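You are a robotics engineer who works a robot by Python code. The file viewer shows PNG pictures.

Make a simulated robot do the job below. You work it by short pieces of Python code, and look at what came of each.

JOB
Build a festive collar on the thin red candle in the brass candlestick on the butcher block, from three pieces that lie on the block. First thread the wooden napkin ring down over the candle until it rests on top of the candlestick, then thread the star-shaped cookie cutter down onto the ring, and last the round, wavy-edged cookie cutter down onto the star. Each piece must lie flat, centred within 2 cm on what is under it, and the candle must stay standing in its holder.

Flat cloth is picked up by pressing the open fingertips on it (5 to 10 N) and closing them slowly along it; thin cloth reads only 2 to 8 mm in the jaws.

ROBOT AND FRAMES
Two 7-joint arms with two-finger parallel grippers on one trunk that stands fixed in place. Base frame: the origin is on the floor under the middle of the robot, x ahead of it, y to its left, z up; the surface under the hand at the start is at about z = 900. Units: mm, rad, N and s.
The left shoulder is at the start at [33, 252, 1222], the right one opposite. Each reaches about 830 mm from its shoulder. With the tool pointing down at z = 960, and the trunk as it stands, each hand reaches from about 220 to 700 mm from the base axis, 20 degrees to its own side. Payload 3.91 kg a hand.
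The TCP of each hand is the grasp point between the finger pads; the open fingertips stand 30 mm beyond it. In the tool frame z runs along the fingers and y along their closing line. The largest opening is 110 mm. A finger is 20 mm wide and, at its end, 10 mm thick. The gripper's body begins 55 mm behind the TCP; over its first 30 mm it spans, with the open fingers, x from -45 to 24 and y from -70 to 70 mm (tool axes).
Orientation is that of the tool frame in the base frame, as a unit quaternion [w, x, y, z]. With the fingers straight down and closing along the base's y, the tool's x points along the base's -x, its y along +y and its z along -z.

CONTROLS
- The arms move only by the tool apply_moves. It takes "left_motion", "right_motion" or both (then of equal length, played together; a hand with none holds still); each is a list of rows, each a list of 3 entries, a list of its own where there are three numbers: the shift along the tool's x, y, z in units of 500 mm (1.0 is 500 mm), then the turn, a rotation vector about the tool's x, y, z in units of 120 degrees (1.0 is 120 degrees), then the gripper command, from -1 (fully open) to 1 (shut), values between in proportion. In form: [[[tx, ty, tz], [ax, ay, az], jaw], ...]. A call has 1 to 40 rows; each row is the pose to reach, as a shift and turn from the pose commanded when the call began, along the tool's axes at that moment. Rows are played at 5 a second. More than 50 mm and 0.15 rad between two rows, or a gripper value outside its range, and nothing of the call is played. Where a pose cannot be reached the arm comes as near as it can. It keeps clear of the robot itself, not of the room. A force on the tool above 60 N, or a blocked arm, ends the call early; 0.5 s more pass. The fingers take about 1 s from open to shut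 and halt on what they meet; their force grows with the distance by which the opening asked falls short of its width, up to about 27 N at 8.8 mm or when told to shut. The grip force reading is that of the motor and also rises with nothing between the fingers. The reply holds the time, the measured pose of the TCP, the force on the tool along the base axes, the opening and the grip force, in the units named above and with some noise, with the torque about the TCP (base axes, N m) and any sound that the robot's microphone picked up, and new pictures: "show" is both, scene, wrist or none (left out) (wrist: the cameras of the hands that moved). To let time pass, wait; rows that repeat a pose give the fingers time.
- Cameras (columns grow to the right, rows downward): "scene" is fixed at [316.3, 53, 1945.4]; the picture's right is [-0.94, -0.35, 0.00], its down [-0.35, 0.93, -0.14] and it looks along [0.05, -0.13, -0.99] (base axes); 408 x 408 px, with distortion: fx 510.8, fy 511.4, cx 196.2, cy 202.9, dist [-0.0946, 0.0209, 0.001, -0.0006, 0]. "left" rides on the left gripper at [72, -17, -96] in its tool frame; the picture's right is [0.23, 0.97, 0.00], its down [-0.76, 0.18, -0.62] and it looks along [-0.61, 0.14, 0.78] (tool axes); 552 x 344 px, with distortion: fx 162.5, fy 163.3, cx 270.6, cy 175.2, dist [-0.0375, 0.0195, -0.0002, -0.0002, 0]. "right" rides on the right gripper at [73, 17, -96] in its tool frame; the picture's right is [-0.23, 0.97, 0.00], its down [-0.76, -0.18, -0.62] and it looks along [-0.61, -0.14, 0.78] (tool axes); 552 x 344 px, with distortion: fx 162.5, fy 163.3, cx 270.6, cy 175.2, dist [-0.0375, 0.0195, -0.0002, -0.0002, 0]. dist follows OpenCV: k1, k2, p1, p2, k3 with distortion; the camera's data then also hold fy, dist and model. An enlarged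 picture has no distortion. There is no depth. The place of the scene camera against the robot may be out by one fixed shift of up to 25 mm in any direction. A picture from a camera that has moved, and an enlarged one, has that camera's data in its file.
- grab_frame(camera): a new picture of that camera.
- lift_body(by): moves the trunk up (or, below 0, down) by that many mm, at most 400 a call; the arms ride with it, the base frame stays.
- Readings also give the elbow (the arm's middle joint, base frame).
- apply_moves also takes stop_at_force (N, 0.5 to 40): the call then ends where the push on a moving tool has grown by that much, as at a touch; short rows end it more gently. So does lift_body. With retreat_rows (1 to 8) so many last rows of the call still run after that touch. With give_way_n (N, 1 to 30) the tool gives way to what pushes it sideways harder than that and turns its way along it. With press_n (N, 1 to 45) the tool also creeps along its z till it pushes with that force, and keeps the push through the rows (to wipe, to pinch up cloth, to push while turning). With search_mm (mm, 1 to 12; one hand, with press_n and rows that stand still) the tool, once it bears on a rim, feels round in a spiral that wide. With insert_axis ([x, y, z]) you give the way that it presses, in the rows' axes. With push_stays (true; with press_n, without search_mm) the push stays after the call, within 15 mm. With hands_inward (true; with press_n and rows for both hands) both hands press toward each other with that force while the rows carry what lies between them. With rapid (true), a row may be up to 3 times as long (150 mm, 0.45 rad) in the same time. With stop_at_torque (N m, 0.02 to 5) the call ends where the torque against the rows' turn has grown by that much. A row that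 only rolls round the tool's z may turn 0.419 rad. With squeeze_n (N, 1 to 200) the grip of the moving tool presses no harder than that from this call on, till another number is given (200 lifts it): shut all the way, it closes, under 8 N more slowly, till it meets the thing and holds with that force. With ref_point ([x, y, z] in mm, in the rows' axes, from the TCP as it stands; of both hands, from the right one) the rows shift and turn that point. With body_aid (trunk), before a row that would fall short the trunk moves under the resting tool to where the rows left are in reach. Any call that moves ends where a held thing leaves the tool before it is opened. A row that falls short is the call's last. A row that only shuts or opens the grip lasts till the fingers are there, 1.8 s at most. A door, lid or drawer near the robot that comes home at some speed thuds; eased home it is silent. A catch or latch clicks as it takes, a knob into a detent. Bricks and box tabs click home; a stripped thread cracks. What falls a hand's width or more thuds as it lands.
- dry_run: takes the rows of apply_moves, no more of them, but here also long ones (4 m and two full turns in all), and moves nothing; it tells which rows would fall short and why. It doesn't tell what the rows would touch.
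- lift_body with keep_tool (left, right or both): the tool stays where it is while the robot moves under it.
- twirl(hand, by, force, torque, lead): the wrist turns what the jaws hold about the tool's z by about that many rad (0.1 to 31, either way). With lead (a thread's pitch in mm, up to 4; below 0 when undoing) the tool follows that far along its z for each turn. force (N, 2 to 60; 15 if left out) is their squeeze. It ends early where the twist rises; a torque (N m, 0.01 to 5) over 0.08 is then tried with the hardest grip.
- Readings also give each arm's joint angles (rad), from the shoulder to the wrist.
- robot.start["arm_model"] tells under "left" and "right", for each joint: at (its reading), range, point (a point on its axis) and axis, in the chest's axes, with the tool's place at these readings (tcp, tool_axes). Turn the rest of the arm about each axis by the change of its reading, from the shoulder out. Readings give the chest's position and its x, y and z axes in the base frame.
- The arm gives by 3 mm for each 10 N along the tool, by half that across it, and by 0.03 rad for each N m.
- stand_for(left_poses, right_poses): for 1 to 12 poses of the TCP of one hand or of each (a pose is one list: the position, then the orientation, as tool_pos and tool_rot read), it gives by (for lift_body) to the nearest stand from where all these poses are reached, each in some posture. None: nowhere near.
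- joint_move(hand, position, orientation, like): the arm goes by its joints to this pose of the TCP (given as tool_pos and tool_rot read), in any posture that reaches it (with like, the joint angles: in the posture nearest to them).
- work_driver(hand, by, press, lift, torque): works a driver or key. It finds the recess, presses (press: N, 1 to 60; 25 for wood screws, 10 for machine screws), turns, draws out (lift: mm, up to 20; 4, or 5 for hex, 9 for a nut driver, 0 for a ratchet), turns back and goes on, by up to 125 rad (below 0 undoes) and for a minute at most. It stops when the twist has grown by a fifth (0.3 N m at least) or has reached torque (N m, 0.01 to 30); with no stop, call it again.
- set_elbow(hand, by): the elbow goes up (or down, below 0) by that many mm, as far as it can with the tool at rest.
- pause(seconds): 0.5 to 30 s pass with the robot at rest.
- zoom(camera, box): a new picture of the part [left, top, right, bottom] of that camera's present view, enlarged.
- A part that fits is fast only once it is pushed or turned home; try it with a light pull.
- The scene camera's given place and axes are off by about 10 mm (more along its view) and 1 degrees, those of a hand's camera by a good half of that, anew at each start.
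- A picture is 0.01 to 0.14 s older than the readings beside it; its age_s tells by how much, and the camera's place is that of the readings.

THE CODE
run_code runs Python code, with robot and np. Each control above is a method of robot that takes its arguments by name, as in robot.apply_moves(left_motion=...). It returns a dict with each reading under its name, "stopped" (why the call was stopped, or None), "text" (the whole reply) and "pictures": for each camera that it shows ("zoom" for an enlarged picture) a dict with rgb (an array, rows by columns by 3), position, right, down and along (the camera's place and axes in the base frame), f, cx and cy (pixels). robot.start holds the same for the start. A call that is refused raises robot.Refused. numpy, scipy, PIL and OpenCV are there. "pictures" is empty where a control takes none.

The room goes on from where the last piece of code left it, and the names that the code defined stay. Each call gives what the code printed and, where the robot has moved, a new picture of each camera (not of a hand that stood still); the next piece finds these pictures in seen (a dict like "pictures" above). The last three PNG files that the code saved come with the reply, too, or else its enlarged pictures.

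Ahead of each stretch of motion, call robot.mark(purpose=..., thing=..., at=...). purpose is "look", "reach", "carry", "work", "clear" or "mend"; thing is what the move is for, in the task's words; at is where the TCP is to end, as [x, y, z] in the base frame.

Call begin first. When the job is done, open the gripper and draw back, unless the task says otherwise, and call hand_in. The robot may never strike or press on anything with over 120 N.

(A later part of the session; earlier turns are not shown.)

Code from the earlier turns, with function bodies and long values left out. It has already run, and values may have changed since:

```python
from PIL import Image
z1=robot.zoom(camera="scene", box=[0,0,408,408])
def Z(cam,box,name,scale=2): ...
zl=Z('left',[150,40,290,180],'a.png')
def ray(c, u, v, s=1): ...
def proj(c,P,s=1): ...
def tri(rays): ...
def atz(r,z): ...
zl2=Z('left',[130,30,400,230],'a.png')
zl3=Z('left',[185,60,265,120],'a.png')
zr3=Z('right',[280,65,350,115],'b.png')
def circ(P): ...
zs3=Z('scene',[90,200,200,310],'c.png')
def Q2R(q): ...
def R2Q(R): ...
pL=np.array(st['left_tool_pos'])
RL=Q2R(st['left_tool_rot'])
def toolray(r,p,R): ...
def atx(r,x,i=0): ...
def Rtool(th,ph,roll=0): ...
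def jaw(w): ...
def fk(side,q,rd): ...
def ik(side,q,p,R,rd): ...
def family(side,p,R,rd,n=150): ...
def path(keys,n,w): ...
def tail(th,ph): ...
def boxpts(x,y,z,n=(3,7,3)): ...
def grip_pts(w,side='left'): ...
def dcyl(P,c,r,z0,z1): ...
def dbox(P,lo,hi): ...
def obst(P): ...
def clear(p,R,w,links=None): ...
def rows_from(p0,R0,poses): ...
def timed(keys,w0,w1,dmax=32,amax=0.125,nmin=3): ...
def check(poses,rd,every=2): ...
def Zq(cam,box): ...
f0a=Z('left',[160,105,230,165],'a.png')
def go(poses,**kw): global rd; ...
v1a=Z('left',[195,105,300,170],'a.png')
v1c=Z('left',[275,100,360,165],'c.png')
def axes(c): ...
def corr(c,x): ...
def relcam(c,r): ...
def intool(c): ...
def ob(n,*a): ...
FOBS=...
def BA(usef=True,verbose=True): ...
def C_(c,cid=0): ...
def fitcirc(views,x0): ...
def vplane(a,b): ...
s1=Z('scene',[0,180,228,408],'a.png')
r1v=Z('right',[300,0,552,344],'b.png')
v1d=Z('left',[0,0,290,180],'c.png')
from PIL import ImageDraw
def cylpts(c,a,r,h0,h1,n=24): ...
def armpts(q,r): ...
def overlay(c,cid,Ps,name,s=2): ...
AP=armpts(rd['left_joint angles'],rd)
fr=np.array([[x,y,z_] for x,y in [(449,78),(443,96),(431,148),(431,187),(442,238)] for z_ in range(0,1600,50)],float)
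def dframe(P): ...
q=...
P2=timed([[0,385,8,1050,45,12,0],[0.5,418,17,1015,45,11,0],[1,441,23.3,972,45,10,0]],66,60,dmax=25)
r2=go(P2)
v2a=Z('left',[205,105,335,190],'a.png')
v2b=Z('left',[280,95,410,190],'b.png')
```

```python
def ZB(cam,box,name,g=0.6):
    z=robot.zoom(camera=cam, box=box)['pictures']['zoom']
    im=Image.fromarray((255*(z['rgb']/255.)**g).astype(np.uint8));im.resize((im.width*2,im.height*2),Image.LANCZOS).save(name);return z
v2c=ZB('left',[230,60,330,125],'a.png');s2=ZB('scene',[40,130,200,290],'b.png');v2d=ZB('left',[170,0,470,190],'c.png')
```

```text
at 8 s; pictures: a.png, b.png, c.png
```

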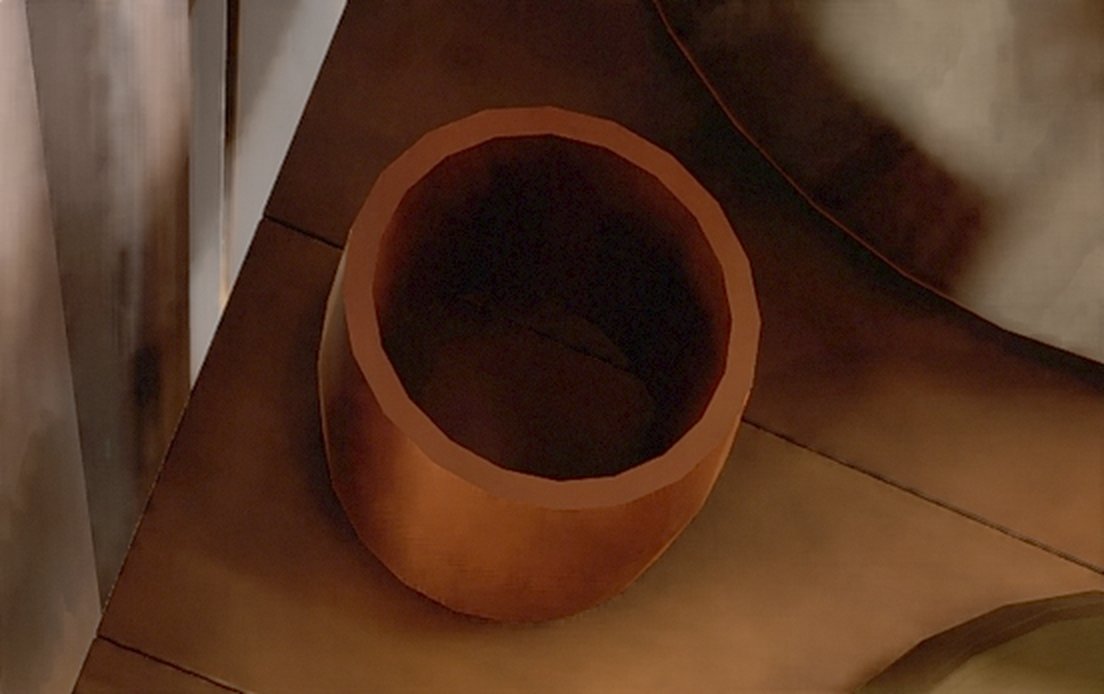

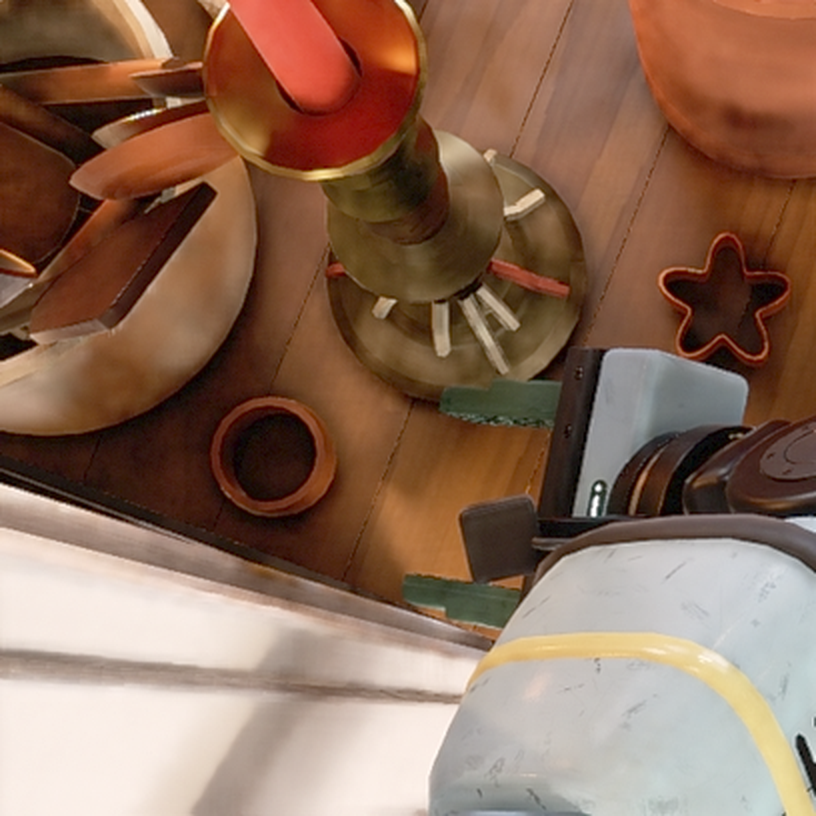

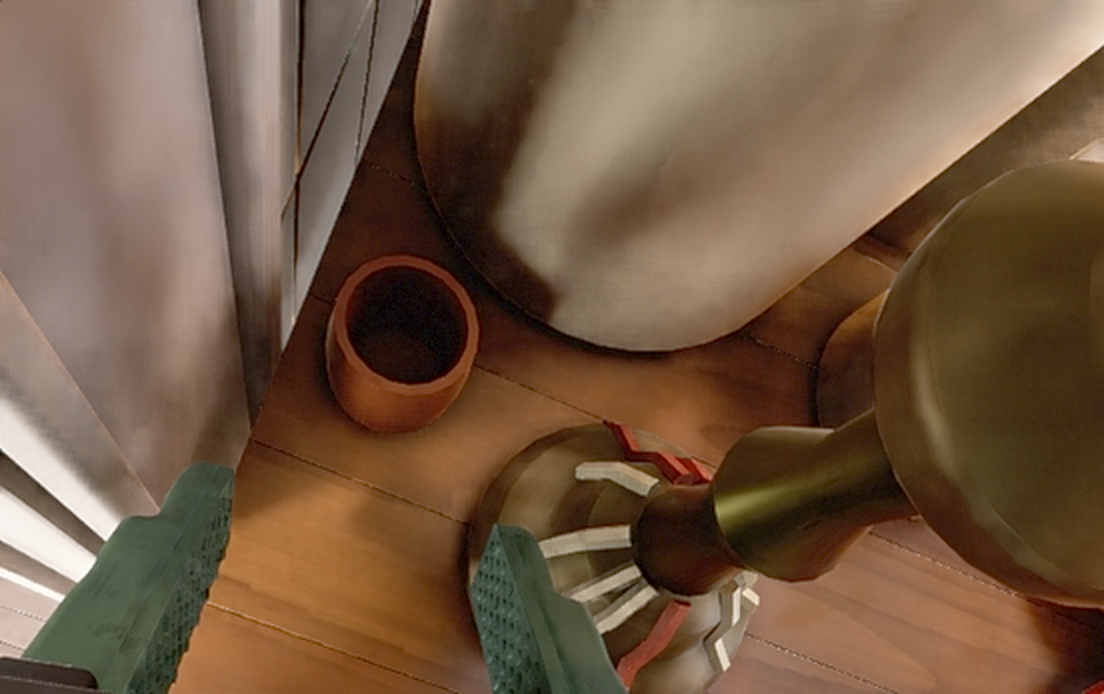

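```python
ob('e3',(0,v2c,(97,636)));ob('d3',(0,v2b,(415,247)))
ob('d2i',(0,v2b,(521,376)),(0,v1c,(508,278)),(0,zl3,(429,619)))
ob('d1i',(0,v2b,(538,447)),(0,v1c,(523,342)),(0,zl3,(415,586)))
ob('d5i',(0,v2b,(569,485)),(0,v1c,(550,380)),(0,zl3,(396,572)),(1,zr3,(487,681)))
ob('d3i',(0,v2b,(566,283)),(0,v1c,(560,187)),(0,zl3,(422,670)))
ob('d4',(0,v2b,(712,646)))
FOBS+=[(v2a,(246,191),1,-30),(v2a,(238,340),-1,-30),(v2a,(836,313),1,30),(v2a,(778,457),-1,30)]
CC,X=BA()
rin=[(550,134),(497,137),(446,157),(406,191),(381,238),(373,290),(381,345),(407,399),(450,443),(503,470),(559,480),(615,475),(663,454),(700,420),(723,375),(732,320),(722,266),(693,214),(652,173),(602,145)]
rout=[(550,106),(490,110),(432,130),(385,168),(352,224),(342,285),(352,355),(385,415),(437,466),(498,498),(562,509),(625,503),(682,479),(725,438),(751,385),(761,322),(748,258),(717,198),(670,150),(612,119)]
for zz in (922,926,930):
    print(zz,circ([atz(ray(C_(v2c),*p,2),zz) for p in rin]),circ([atz(ray(C_(v2c),*p,2),zz) for p in rout]),circ([atz(ray(C_(v1a),*p,2),zz) for p in [(730,105),(680,106),(633,129),(600,172),(591,225),(606,280),(645,325),(698,349),(752,349),(798,326),(830,283),(843,236),(838,186),(812,144),(775,118)]]),atz(ray(C_(s2,2),269,457,2),zz))
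print('bottom',[atz(ray(C_(v2c),*p,2),898) for p in [(440,603),(490,620),(540,622),(590,607)]])
print('wall edges')
for c,p in [(v2d,(0,272)),(v2d,(155,505)),(v2d,(197,0)),(v2d,(248,420)),(v2d,(280,0)),(v2d,(278,360))]:
    o,d=ray(C_(c),*p,2);print(p,[(o+d*(y-o[1])/d[1]).round(0) for y in (72,77,90)])
print('corner',vplane(ray(C_(v2d),0,272,2),ray(C_(zl2),415,565,2)),vplane(ray(C_(v1a),320,10,2),ray(C_(zl2),415,565,2)),vplane(ray(C_(v2d),197,0,2),ray(C_(v1d),897,0,2)),vplane(ray(C_(v2d),197,0,2),ray(C_(s1,2),0,108,2)),vplane(ray(C_(v2d),0,272,2),ray(C_(s1,2),0,152,2)))
print('crock base',circ([atz(ray(C_(v2d),*p,2),900) for p in [(415,120),(430,195),(470,268),(550,328),(640,352),(720,340)]]))
for zz in (1060,1090,1120): print('crock top',zz,circ([atz(ray(C_(z1['pictures']['zoom'],2),*p),zz) for p in [(25,111),(60,125),(75,155),(45,198),(10,207)]]))
for zz in (1010,1020,1030): print('disc',zz,circ([atz(ray(C_(v2d),*p,2),zz) for p in [(1060,160),(970,195),(905,265),(875,350),(880,440),(925,525),(1000,582),(1090,606)]]),circ([atz(ray(C_(f0a),*p,2),zz) for p in [(487,165),(520,110),(580,92),(660,115),(725,185),(735,260),(700,318),(650,333)]]))
```

```text
rms 0.64 max 3.3
[[  5.8021   5.7645   5.6248   0.0044  -0.015    0.004 ]
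 [ -2.4269   8.4265 -10.2478  -0.0039   0.0085  -0.0001]
 [  0.2973   6.1666  21.5882  -0.0119   0.0077  -0.0014]] [-0.68  0.46  0.13] cam in tool [ 65.9 -10.4 -95.9]
{'d1': [462.5, -29.7, 912.9], 'd1i': [482.3, -48.2, 941.4], 'd2': [487.2, -27.3, 916.9], 'd2i': [491.3, -43.6, 940.1], 'd3': [517.1, -32.6, 915.7], 'd3i': [506.8, -45.9, 940.6], 'd4': [473.8, -101.0, 914.6], 'd5i': [478.1, -53.2, 942.8], 'e2': [438.1, 68.9, 897.8], 'e3': [493.9, 69.9, 897.1], 's5': [376.9, -86.1, 918.8], 's6': [386.2, -72.4, 920.8], 's7': [402.1, -77.8, 920.3], 's8': [402.1, -93.8, 920.6], 's9': [386.4, -99.3, 921.1], 'w0': [355.0, 11.6, 919.7], 'w1': [351.3, 24.5, 922.4], 'w10': [376.9, -1.4, 921.2], 'w11': [364.2, 2.0, 920.5], 'w2': [355.1, 37.3, 920.2], 'w3': [364.7, 46.5, 920.1], 'w4': [377.3, 49.5, 921.1], 'w5': [390.4, 46.6, 919.7], 'w6': [399.7, 36.7, 920.2], 'w7': [403.1, 23.9, 919.2], 'w8': [399.6, 11.1, 920.0], 'w9': [389.7, 1.7, 920.2]}
922 (array([536.3,  34. ]), np.float64(19.3), np.float64(0.3)) (array([536.4,  34. ]), np.float64(22.5), np.float64(0.3)) (array([466.6,  27.7]), np.float64(19.2), np.float64(0.5)) [534.5  34.8 922. ]
926 (array([533.4,  33.9]), np.float64(18.8), np.float64(0.3)) (array([533.5,  33.9]), np.float64(22.0), np.float64(0.2)) (array([464.9,  27.4]), np.float64(18.8), np.float64(0.6)) [533.7  34.9 926. ]
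930 (array([530.6,  33.9]), np.float64(18.4), np.float64(0.2)) (array([530.7,  33.8]), np.float64(21.4), np.float64(0.2)) (array([463.1,  27.2]), np.float64(18.5), np.float64(0.6)) [532.8  35.  930. ]
bottom [array([512.8,  35.1, 898. ]), array([513.2,  28.9, 898. ]), array([515.4,  23.3, 898. ]), array([519.5,  18.4, 898. ])]
wall edges
(0, 272) [array([ 449.,   72., 1026.]), array([ 453.,   77., 1019.]), array([ 462.,   90., 1000.])]
(155, 505) [array([449.,  72., 953.]), array([453.,  77., 937.]), array([462.,  90., 896.])]
(197, 0) [array([ 499.,   72., 1016.]), array([ 509.,   77., 1008.]), array([534.,  90., 986.])]
(248, 420) [array([498.,  72., 901.]), array([508.,  77., 878.]), array([533.,  90., 821.])]
(280, 0) [array([530.,  72., 996.]), array([543.,  77., 985.]), array([578.,  90., 957.])]
(278, 360) [array([526.,  72., 893.]), array([539.,  77., 870.]), array([572.,  90., 809.])]
corner [455.1  80.1] [454.9  80.1] [523.   84.2] [493.3  68.9] [450.4  73.8]
crock base (array([652.4, -18.2]), np.float64(79.9), np.float64(0.8))
crock top 1060 (array([661.9, -19.4]), np.float64(87.0), np.float64(5.0))
crock top 1090 (array([649.9, -16.9]), np.float64(84.0), np.float64(4.8))
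crock top 1120 (array([637.8, -14.3]), np.float64(81.0), np.float64(4.7))
disc 1010 (array([511.8, -77.6]), np.float64(39.8), np.float64(2.9)) (array([502.9, -65.9]), np.float64(32.6), np.float64(0.6))
disc 1020 (array([499.5, -63.6]), np.float64(34.6), np.float64(2.5)) (array([498.3, -62.2]), np.float64(31.9), np.float64(0.6))
disc 1030 (array([487.3, -49.4]), np.float64(29.4), np.float64(2.2)) (array([493.6, -58.5]), np.float64(31.3), np.float64(0.6))
at 8 s; pictures: none, as the robot has not moved
```

```python
r2v=ZB('right',[285,60,385,135],'a.png');v2e=ZB('left',[330,120,552,290],'b.png');v2f=ZB('left',[0,90,240,260],'c.png')
```

```text
at 8 s; pictures: a.png, b.png, c.png
```

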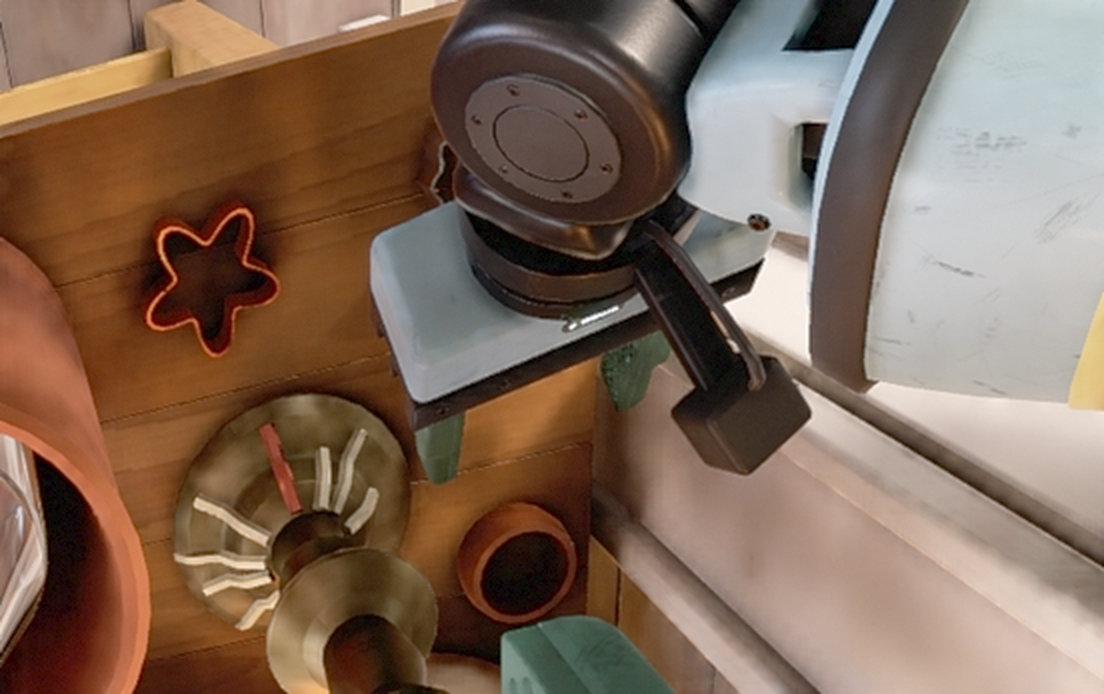

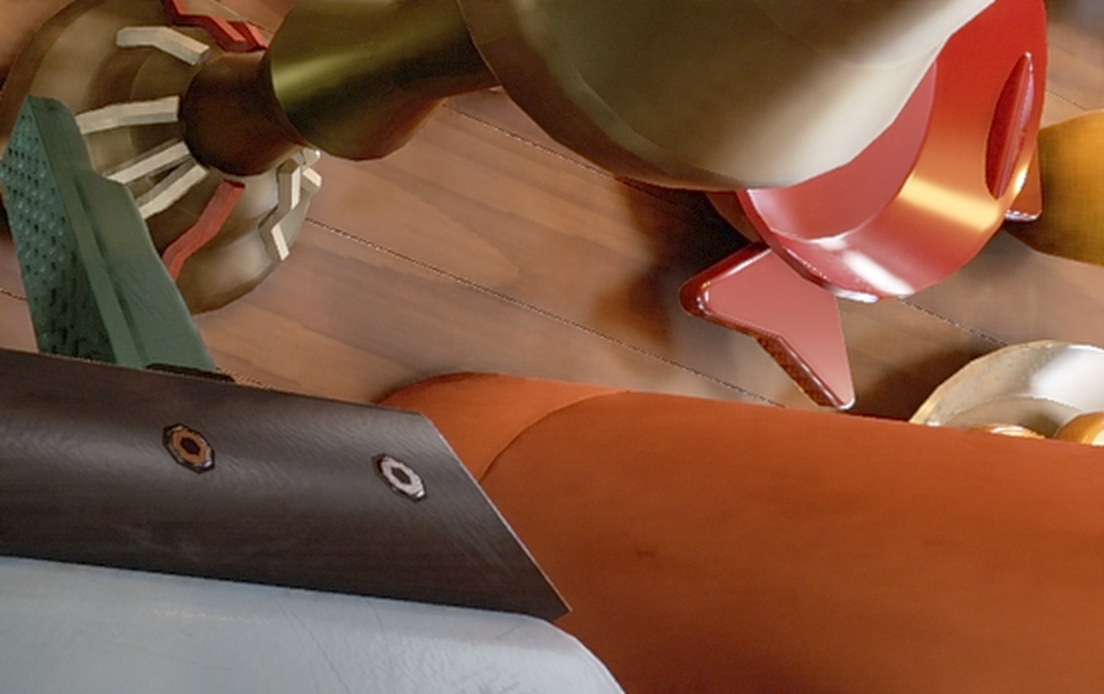

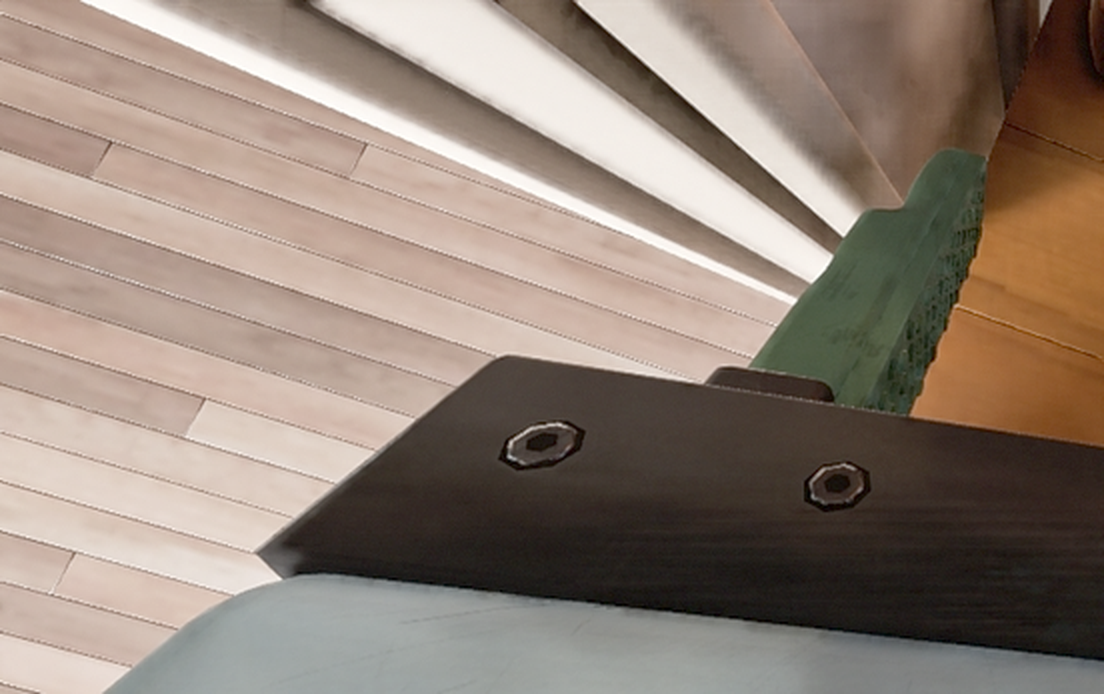

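```python
p2=np.array(r2['left_tool_pos']);R2=Q2R(r2['left_tool_rot'])
def T(P): return (R2.T@(np.array(P)-p2)).round(1)
def tt(*a):
    P,e=tri([ray(C_(c,cid),*uv,2) for cid,c,uv in a]);return T(P),e
print('screw R',tt((0,v2e,(401,477)),(1,r2v,(440,411)),(2,s2,(579,372))))
print('screw r',tt((0,v2e,(189,448)),(1,r2v,(504,384)),(2,s2,(568,430))))
print('rail front R',tt((0,v2e,(424,413)),(1,r2v,(416,431)),(2,s2,(568,347))))
print('rail back R',tt((0,v2e,(570,610)),(2,s2,(600,349))))
print('rail front L',tt((0,v2f,(497,355)),(1,r2v,(752,290))))
print('tip R',tt((0,v2a,(836,313)),(1,r2v,(456,478)),(2,s2,(440,407))))
for nm,cid,c,uv in [('h back top',2,s2,(655,349)),('h back low',2,s2,(746,380)),('h',1,r2v,(371,245)),('h',1,r2v,(371,290)),('rail low',1,r2v,(379,337)),('rail low',1,r2v,(372,305)),('h top',1,r2v,(412,400))]:
    r=toolray(ray(C_(c,cid),*uv,2),p2,R2);print(nm,atx(r,54,1),atx(r,58,1))
print('cam',tt((1,r2v,(747,474)),(2,s2,(460,515))),tt((1,r2v,(810,410)),(2,s2,(474,582))),tt((1,r2v,(672,412)),(2,s2,(527,496))))
for nm,uv in [('h',(305,400)),('h',(690,535)),('car',(480,325)),('car',(668,392))]:
    r=toolray(ray(C_(zs3,2),*uv,2),pL,RL);print(nm,atx(r,-60,2),atx(r,-80,2))
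prof=[(898,52),(904,52),(908,46),(914,36),(926,28),(938,19),(946,13),(955,12),(966,17),(1000,9),(1012,26),(1022,32)]
def lathe(c,prof): return [cylpts(np.array([c[0],c[1],z_]),np.array([0,0,1.]),r,0,0,48) for z_,r in prof]
overlay(v2b,0,lathe((495,-60.5),prof),'a.png');overlay(v1c,0,lathe((495,-60.5),prof),'b.png')
print('knob',fitcirc([(0,v2b,[(780,162),(738,182),(705,230),(689,290),(696,360),(730,420),(785,457),(843,471),(893,463),(930,438)]),(0,v1c,[(720,58),(675,73),(640,105),(618,155),(617,210),(640,262),(680,305),(730,327),(780,331),(828,316),(862,284),(880,240)])],[495,-60,966,17]))
```

```text
screw R (array([ 20.6,  46.5, -62.9]), [0.5, 0.5, 0.4])
screw r (array([ 20.6,  25.5, -63.1]), [0.6, 0.6, 0.9])
rail front R (array([ 20.8,  54.7, -54.7]), [0.4, 0.6, 0.9])
rail back R (array([ 20.7,  55.1, -72.9]), [0.8, 0.8])
rail front L (array([ 20.1, -55.8, -55.4]), [0.0, 0.0])
tip R (array([ 6.9, 31.4, 31.5]), [0.7, 0.5, 1.2])
h back top [  33.7   54.  -115.6] [ 13.   58.  -91.4]
h back low [ -13.9   54.  -110.4] [-36.4  58.  -86.1]
h [-28.   54.  -90.2] [ -15.9   58.  -111.1]
h [-27.8  54.  -64.6] [-15.7  58.  -86.6]
rail low [-18.9  54.  -49.2] [ -7.2  58.  -71.9]
rail low [-26.7  54.  -57.2] [-14.6  58.  -79.5]
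h top [ 15.1  54.  -65.9] [ 25.3  58.  -87.8]
cam (array([  97.3,  -14. , -114.3]), [0.0, 0.0]) (array([  87.3,  -33.7, -115.7]), [0.5, 0.5]) (array([  70.4,   -3. , -111.1]), [0.1, 0.1])
h [-28.3 -58.9 -60. ] [-25.9 -59.2 -80. ]
h [ 21.9 -60.3 -60. ] [ 22.2 -60.5 -80. ]
car [-11.5 -75.1 -60. ] [ -9.8 -74.7 -80. ]
car [ 13.1 -75.7 -60. ] [ 13.8 -75.2 -80. ]
knob (array([496.8, -61.2, 971.9,  18.2]), np.float64(0.62))
at 8 s; pictures: a.png, b.png
```

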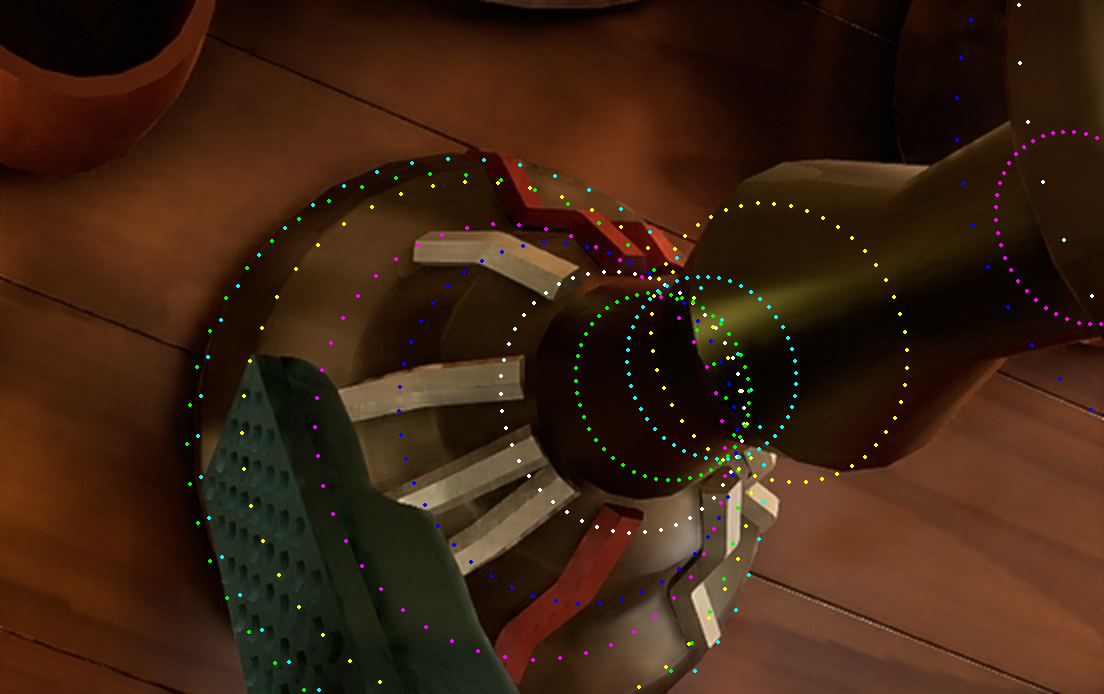

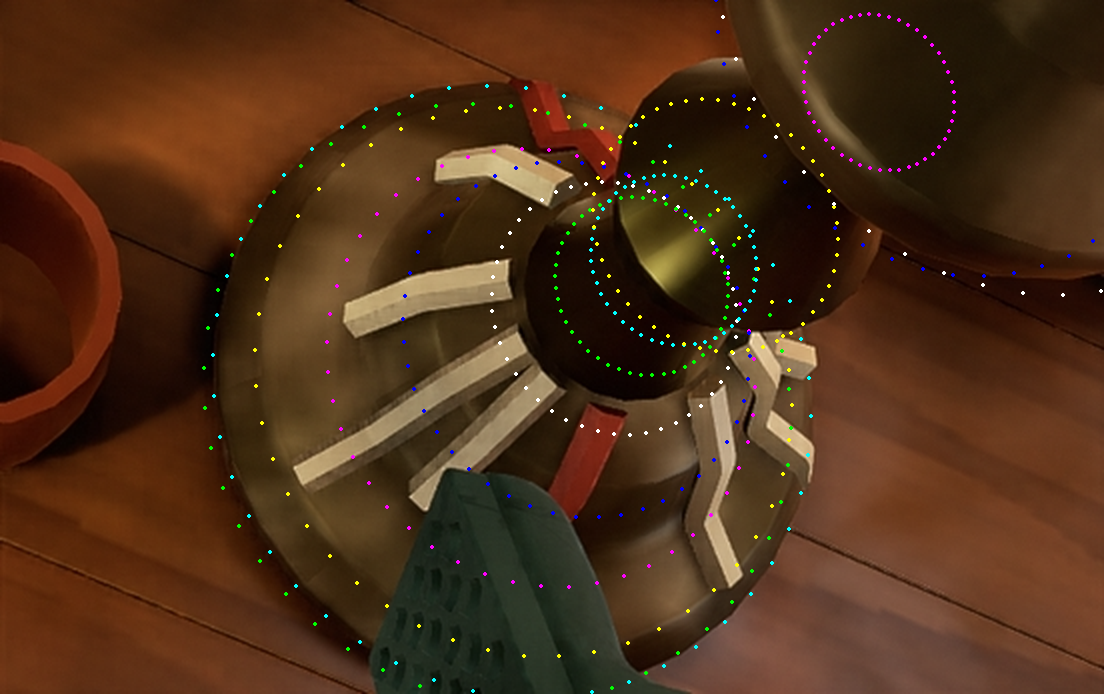

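```python
CAN=np.array([495.5,-60.8]);RING=np.array([533.5,33.9])
prof=np.array([(898,52),(904,52),(909,46),(916,38),(928,29),(942,19),(948,15),(956,14),(972,18.5),(1003,11),(1010,26),(1022,32),(1028,32),(1040,18),(1190,20),(1215,24),(1228,31),(1233,31)],float)
pz=np.arange(898,1233,1.);pr=np.interp(pz,prof[:,0],prof[:,1])
def dstick(P):
    r=np.linalg.norm(P[:,:2]-CAN,axis=1)
    d=np.sqrt((r[:,None]-pr)**2+(P[:,2,None]-pz)**2).min(1)
    return np.where((r<np.interp(P[:,2],pz,pr))&(P[:,2]<1233),-d,d).min()
def gparts(w):
    body=boxpts((-29,22),(-56,56),(-105,-55),(11,15,6))
    under=boxpts((-45,-29),(-56,56),(-90,-55),(3,15,6))
    cam=boxpts((58,98),(-36,2),(-122,-88))
    f=[]
    for k in (-1,1): f+=[boxpts((-10,10),(k*w/2,k*(w/2+10)),(5,30),(2,2,5)),boxpts((-12,12),(k*w/2,k*(w/2+17)),(-55,5),(2,2,8))]
    return body,under,cam,np.vstack(f)
def dwall(P): return np.minimum.reduce([dbox(P,(452,77,0),(900,260,2200)),dbox(P,(443,95,0),(900,240,2200)),dbox(P,(430,147,0),(900,188,2200))]).min()
def clr(p,R,w):
    b,u,c,f=[a@R.T+p for a in gparts(w)];al=np.vstack([b,u,c])
    return dict(wall=dwall(al),wallf=dwall(f),stick=dstick(np.vstack([b,c])),sticku=dstick(u),stickf=dstick(f),wavy=dcyl(b,np.array([377.3,24]),27,898,921).min(),wavyu=dcyl(u,np.array([377.3,24]),27,898,921).min(),table=u[:,2].min()-898)
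def tcp_for(c,th,ph,d,zlow):
    R=Rtool(th,ph);h=np.array([np.cos(np.radians(ph)),np.sin(np.radians(ph)),0])
    return np.array([c[0],c[1],zlow])+d*h-30*R[:,2]+10*R[:,0],R
for th in (45,50,55,60):
    for reach in (0,5):   # how far the pad's end edge passes the ring's middle at z=914
        for ph in (14,17,20):
            zlow=903; d=reach-(914-zlow)/np.tan(np.radians(th))
            p,R=tcp_for(RING,th,ph,d,zlow);print(th,reach,ph,p.round(1),{k:round(float(v),1) for k,v in clr(p,R,57).items()})
```

```text
45 0 14 [509.1  27.8 931.3] {'wall': 0.5, 'wallf': 2.1, 'stick': 3.3, 'sticku': 18.6, 'stickf': 8.8, 'wavy': 50.3, 'wavyu': 34.5, 'table': 40.4}
45 0 17 [509.5  26.5 931.3] {'wall': 3.7, 'wallf': 3.4, 'stick': -1.3, 'sticku': 14.3, 'stickf': 9.1, 'wavy': 49.2, 'wavyu': 33.2, 'table': 40.4}
45 0 20 [509.9  25.3 931.3] {'wall': 7.1, 'wallf': 4.8, 'stick': -5.5, 'sticku': 10.0, 'stickf': 9.5, 'wavy': 47.8, 'wavyu': 31.7, 'table': 40.4}
45 5 14 [514.   29.  931.3] {'wall': -0.7, 'wallf': 0.9, 'stick': 1.2, 'sticku': 15.7, 'stickf': 10.9, 'wavy': 54.0, 'wavyu': 37.9, 'table': 40.4}
45 5 17 [514.2  28.  931.3] {'wall': 2.3, 'wallf': 2.0, 'stick': -3.4, 'sticku': 11.4, 'stickf': 11.5, 'wavy': 52.7, 'wavyu': 36.8, 'table': 40.4}
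45 5 20 [514.6  27.  931.3] {'wall': 5.3, 'wallf': 3.1, 'stick': -7.9, 'sticku': 7.1, 'stickf': 12.1, 'wavy': 51.2, 'wavyu': 35.4, 'table': 40.4}
50 0 14 [508.5  27.7 929.9] {'wall': 1.8, 'wallf': 2.4, 'stick': 8.5, 'sticku': 15.0, 'stickf': 7.7, 'wavy': 43.1, 'wavyu': 27.1, 'table': 32.8}
50 0 17 [508.8  26.4 929.9] {'wall': 5.3, 'wallf': 3.8, 'stick': 5.2, 'sticku': 10.8, 'stickf': 8.0, 'wavy': 42.1, 'wavyu': 26.0, 'table': 32.8}
50 0 20 [509.3  25.1 929.9] {'wall': 8.9, 'wallf': 5.2, 'stick': 2.1, 'sticku': 6.5, 'stickf': 8.4, 'wavy': 40.7, 'wavyu': 24.6, 'table': 32.8}
50 5 14 [513.3  28.9 929.9] {'wall': 0.6, 'wallf': 1.2, 'stick': 7.3, 'sticku': 11.9, 'stickf': 9.8, 'wavy': 46.2, 'wavyu': 30.2, 'table': 32.8}
50 5 17 [513.6  27.8 929.9] {'wall': 3.8, 'wallf': 2.3, 'stick': 3.0, 'sticku': 7.6, 'stickf': 10.4, 'wavy': 45.1, 'wavyu': 29.2, 'table': 32.8}
50 5 20 [514.   26.8 929.9] {'wall': 7.2, 'wallf': 3.5, 'stick': -0.5, 'sticku': 3.3, 'stickf': 11.1, 'wavy': 43.8, 'wavyu': 28.0, 'table': 32.8}
55 0 14 [507.7  27.5 928.4] {'wall': 3.0, 'wallf': 2.7, 'stick': 8.5, 'sticku': 10.7, 'stickf': 6.4, 'wavy': 34.9, 'wavyu': 18.9, 'table': 25.1}
55 0 17 [508.1  26.1 928.4] {'wall': 6.8, 'wallf': 4.1, 'stick': 5.3, 'sticku': 6.5, 'stickf': 6.7, 'wavy': 33.8, 'wavyu': 17.8, 'table': 25.1}
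55 0 20 [508.6  24.8 928.4] {'wall': 10.6, 'wallf': 5.6, 'stick': 2.4, 'sticku': 2.3, 'stickf': 6.5, 'wavy': 32.6, 'wavyu': 16.6, 'table': 25.1}
55 5 14 [512.6  28.7 928.4] {'wall': 1.8, 'wallf': 1.5, 'stick': 8.5, 'sticku': 7.6, 'stickf': 8.6, 'wavy': 37.7, 'wavyu': 21.6, 'table': 25.1}
55 5 17 [512.9  27.6 928.4] {'wall': 5.3, 'wallf': 2.7, 'stick': 5.8, 'sticku': 3.3, 'stickf': 9.2, 'wavy': 36.9, 'wavyu': 20.8, 'table': 25.1}
55 5 20 [513.3  26.5 928.4] {'wall': 8.9, 'wallf': 3.9, 'stick': 1.6, 'sticku': -1.1, 'stickf': 8.6, 'wavy': 35.7, 'wavyu': 19.7, 'table': 25.1}
60 0 14 [507.   27.3 926.7] {'wall': 4.2, 'wallf': 3.1, 'stick': 8.6, 'sticku': 4.8, 'stickf': 5.1, 'wavy': 25.8, 'wavyu': 9.8, 'table': 17.2}
60 0 17 [507.4  25.9 926.7] {'wall': 8.2, 'wallf': 4.6, 'stick': 5.1, 'sticku': 1.3, 'stickf': 5.0, 'wavy': 25.1, 'wavyu': 9.0, 'table': 17.2}
60 0 20 [507.8  24.6 926.7] {'wall': 12.4, 'wallf': 5.7, 'stick': 1.0, 'sticku': -2.5, 'stickf': 3.9, 'wavy': 24.4, 'wavyu': 8.4, 'table': 17.2}
60 5 14 [511.8  28.5 926.7] {'wall': 3.0, 'wallf': 1.9, 'stick': 6.5, 'sticku': 2.3, 'stickf': 7.3, 'wavy': 28.4, 'wavyu': 12.5, 'table': 17.2}
60 5 17 [512.1  27.4 926.7] {'wall': 6.8, 'wallf': 3.1, 'stick': 2.4, 'sticku': -1.4, 'stickf': 6.6, 'wavy': 27.5, 'wavyu': 12.0, 'table': 17.2}
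60 5 20 [512.5  26.3 926.7] {'wall': 10.6, 'wallf': 4.0, 'stick': -2.0, 'sticku': -5.7, 'stickf': 5.5, 'wavy': 26.4, 'wavyu': 10.6, 'table': 17.2}
at 8 s; pictures: none, as the robot has not moved
```

```python
r2w=ZB('right',[335,95,465,190],'a.png',1.3)
s2w=ZB('scene',[0,195,100,295],'b.png',0.8)
edges=[(455,80),(516,80),(443,97)]
E=[np.array([[x,y,z_] for z_ in range(800,1500,25)],float) for x,y in edges]
overlay(r2w,1,E,'a.png');overlay(s2w,2,E,'b.png');overlay(v2d,0,[np.array([[x,y,z_] for z_ in range(800,1050,10)],float) for x,y in edges],'c.png')
```

```text
at 8 s; pictures: a.png, b.png, c.png
```

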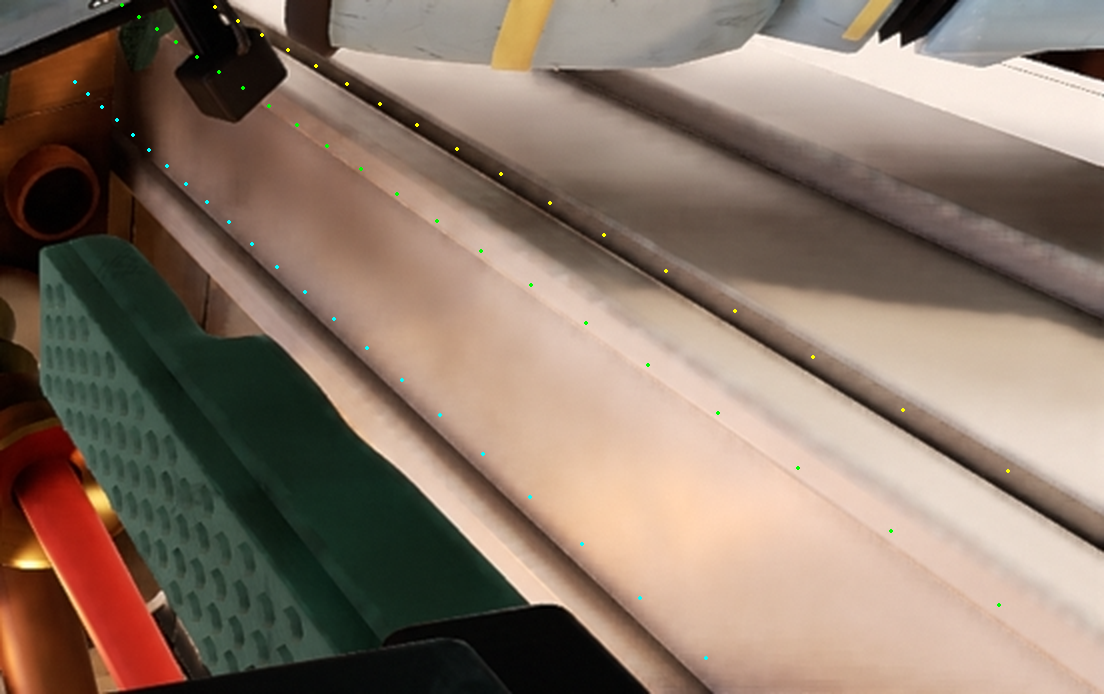

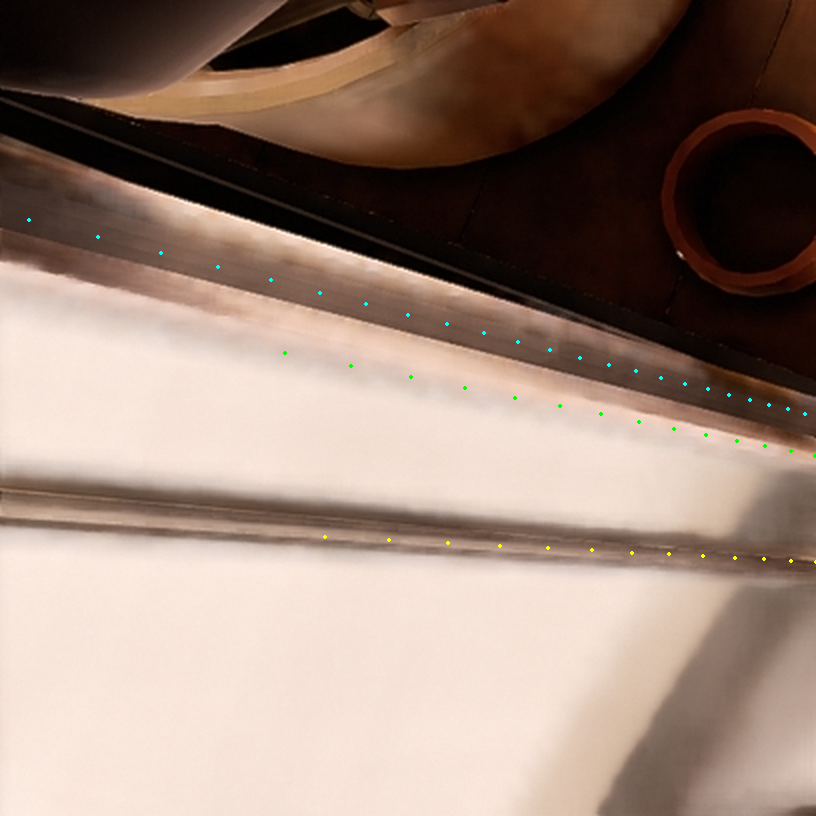

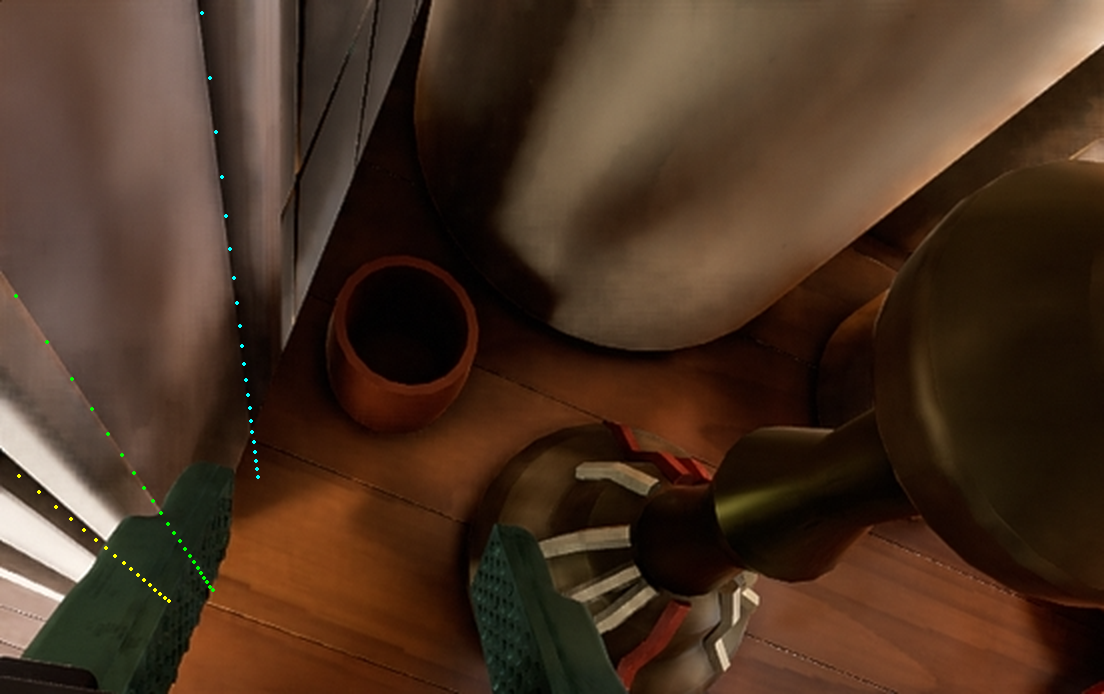

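```python
v2g=ZB('left',[200,0,300,110],'a.png',0.6)
r2x=ZB('right',[333,108,383,140],'b.png',0.6)
for p in [(0,134),(130,183),(520,297),(0,228),(520,362),(0,262),(230,318)]:
    o,d=ray(C_(s2w,2),*p,2);print('scene',p,[(o+d*(x-o[0])/d[0]).round(1) for x in (455,520,540)])
for p in [(197,0),(235,0),(262,0),(280,0),(298,0),(280,350)]:
    o,d=ray(C_(v2d),*p,2);print('left',p,[(o+d*(x-o[0])/d[0]).round(1) for x in (520,530,540)])
for p in [(715,692),(430,425),(430,440),(430,465),(430,490),(205,275)]:
    o,d=ray(C_(r2w,1),*p,2);print('right',p,[(o+d*(y-o[1])/d[1]).round(1) for y in (70,75,80)])
```

```text
scene (0, 134) [array([ 455. ,   66. , 1572.6]), array([ 520. ,   70.8, 1410. ]), array([ 540. ,   72.3, 1359.9])]
scene (130, 183) [array([ 455. ,   66.9, 1539.1]), array([ 520. ,   72.1, 1360.9]), array([ 540. ,   73.7, 1306.1])]
scene (520, 297) [array([ 455. ,   66.9, 1392.4]), array([ 520.,   72., 1146.]), array([ 540. ,   73.6, 1070.2])]
scene (0, 228) [array([ 455. ,   74. , 1564.2]), array([ 520. ,   82.4, 1397.6]), array([ 540. ,   85. , 1346.4])]
scene (520, 362) [array([ 455. ,   75.2, 1379.6]), array([ 520. ,   84.2, 1127.4]), array([ 540. ,   87. , 1049.8])]
scene (0, 262) [array([ 455. ,   76.9, 1561.1]), array([ 520. ,   86.7, 1393. ]), array([ 540. ,   89.8, 1341.3])]
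scene (230, 318) [array([ 455. ,   77.5, 1496.8]), array([ 520. ,   87.6, 1298.9]), array([ 540. ,   90.7, 1238. ])]
left (197, 0) [array([520. ,  82.6, 998.1]), array([530. ,  87.8, 989.4]), array([540. ,  92.9, 980.7])]
left (235, 0) [array([ 520. ,   75.9, 1000.7]), array([530. ,  80.4, 992.3]), array([540. ,  84.9, 983.9])]
left (262, 0) [array([ 520. ,   71.3, 1002.5]), array([530. ,  75.4, 994.3]), array([540. ,  79.4, 986. ])]
left (280, 0) [array([ 520. ,   68.3, 1003.7]), array([530. ,  72.1, 995.6]), array([540. ,  75.8, 987.4])]
left (298, 0) [array([ 520. ,   65.4, 1004.8]), array([530. ,  68.8, 996.8]), array([540. ,  72.3, 988.8])]
left (280, 350) [array([520. ,  69. , 909.2]), array([530. ,  72.9, 891.8]), array([540. ,  76.7, 874.4])]
right (715, 692) [array([ 511.1,   70. , 1340.7]), array([ 516.8,   75. , 1336. ]), array([ 522.6,   80. , 1331.4])]
right (430, 425) [array([ 511. ,   70. , 1210.9]), array([ 516.7,   75. , 1203.4]), array([ 522.5,   80. , 1195.9])]
right (430, 440) [array([ 515.9,   70. , 1212.7]), array([ 521.8,   75. , 1205.3]), array([ 527.6,   80. , 1197.8])]
right (430, 465) [array([ 524.2,   70. , 1215.8]), array([ 530.2,   75. , 1208.4]), array([ 536.3,   80. , 1201.1])]
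right (430, 490) [array([ 532.6,   70. , 1218.9]), array([ 538.8,   75. , 1211.6]), array([ 545.1,   80. , 1204.3])]
right (205, 275) [array([ 538.7,   70. , 1028.6]), array([ 545. ,   75. , 1017.1]), array([ 551.4,   80. , 1005.7])]
at 8 s; pictures: a.png, b.png
```

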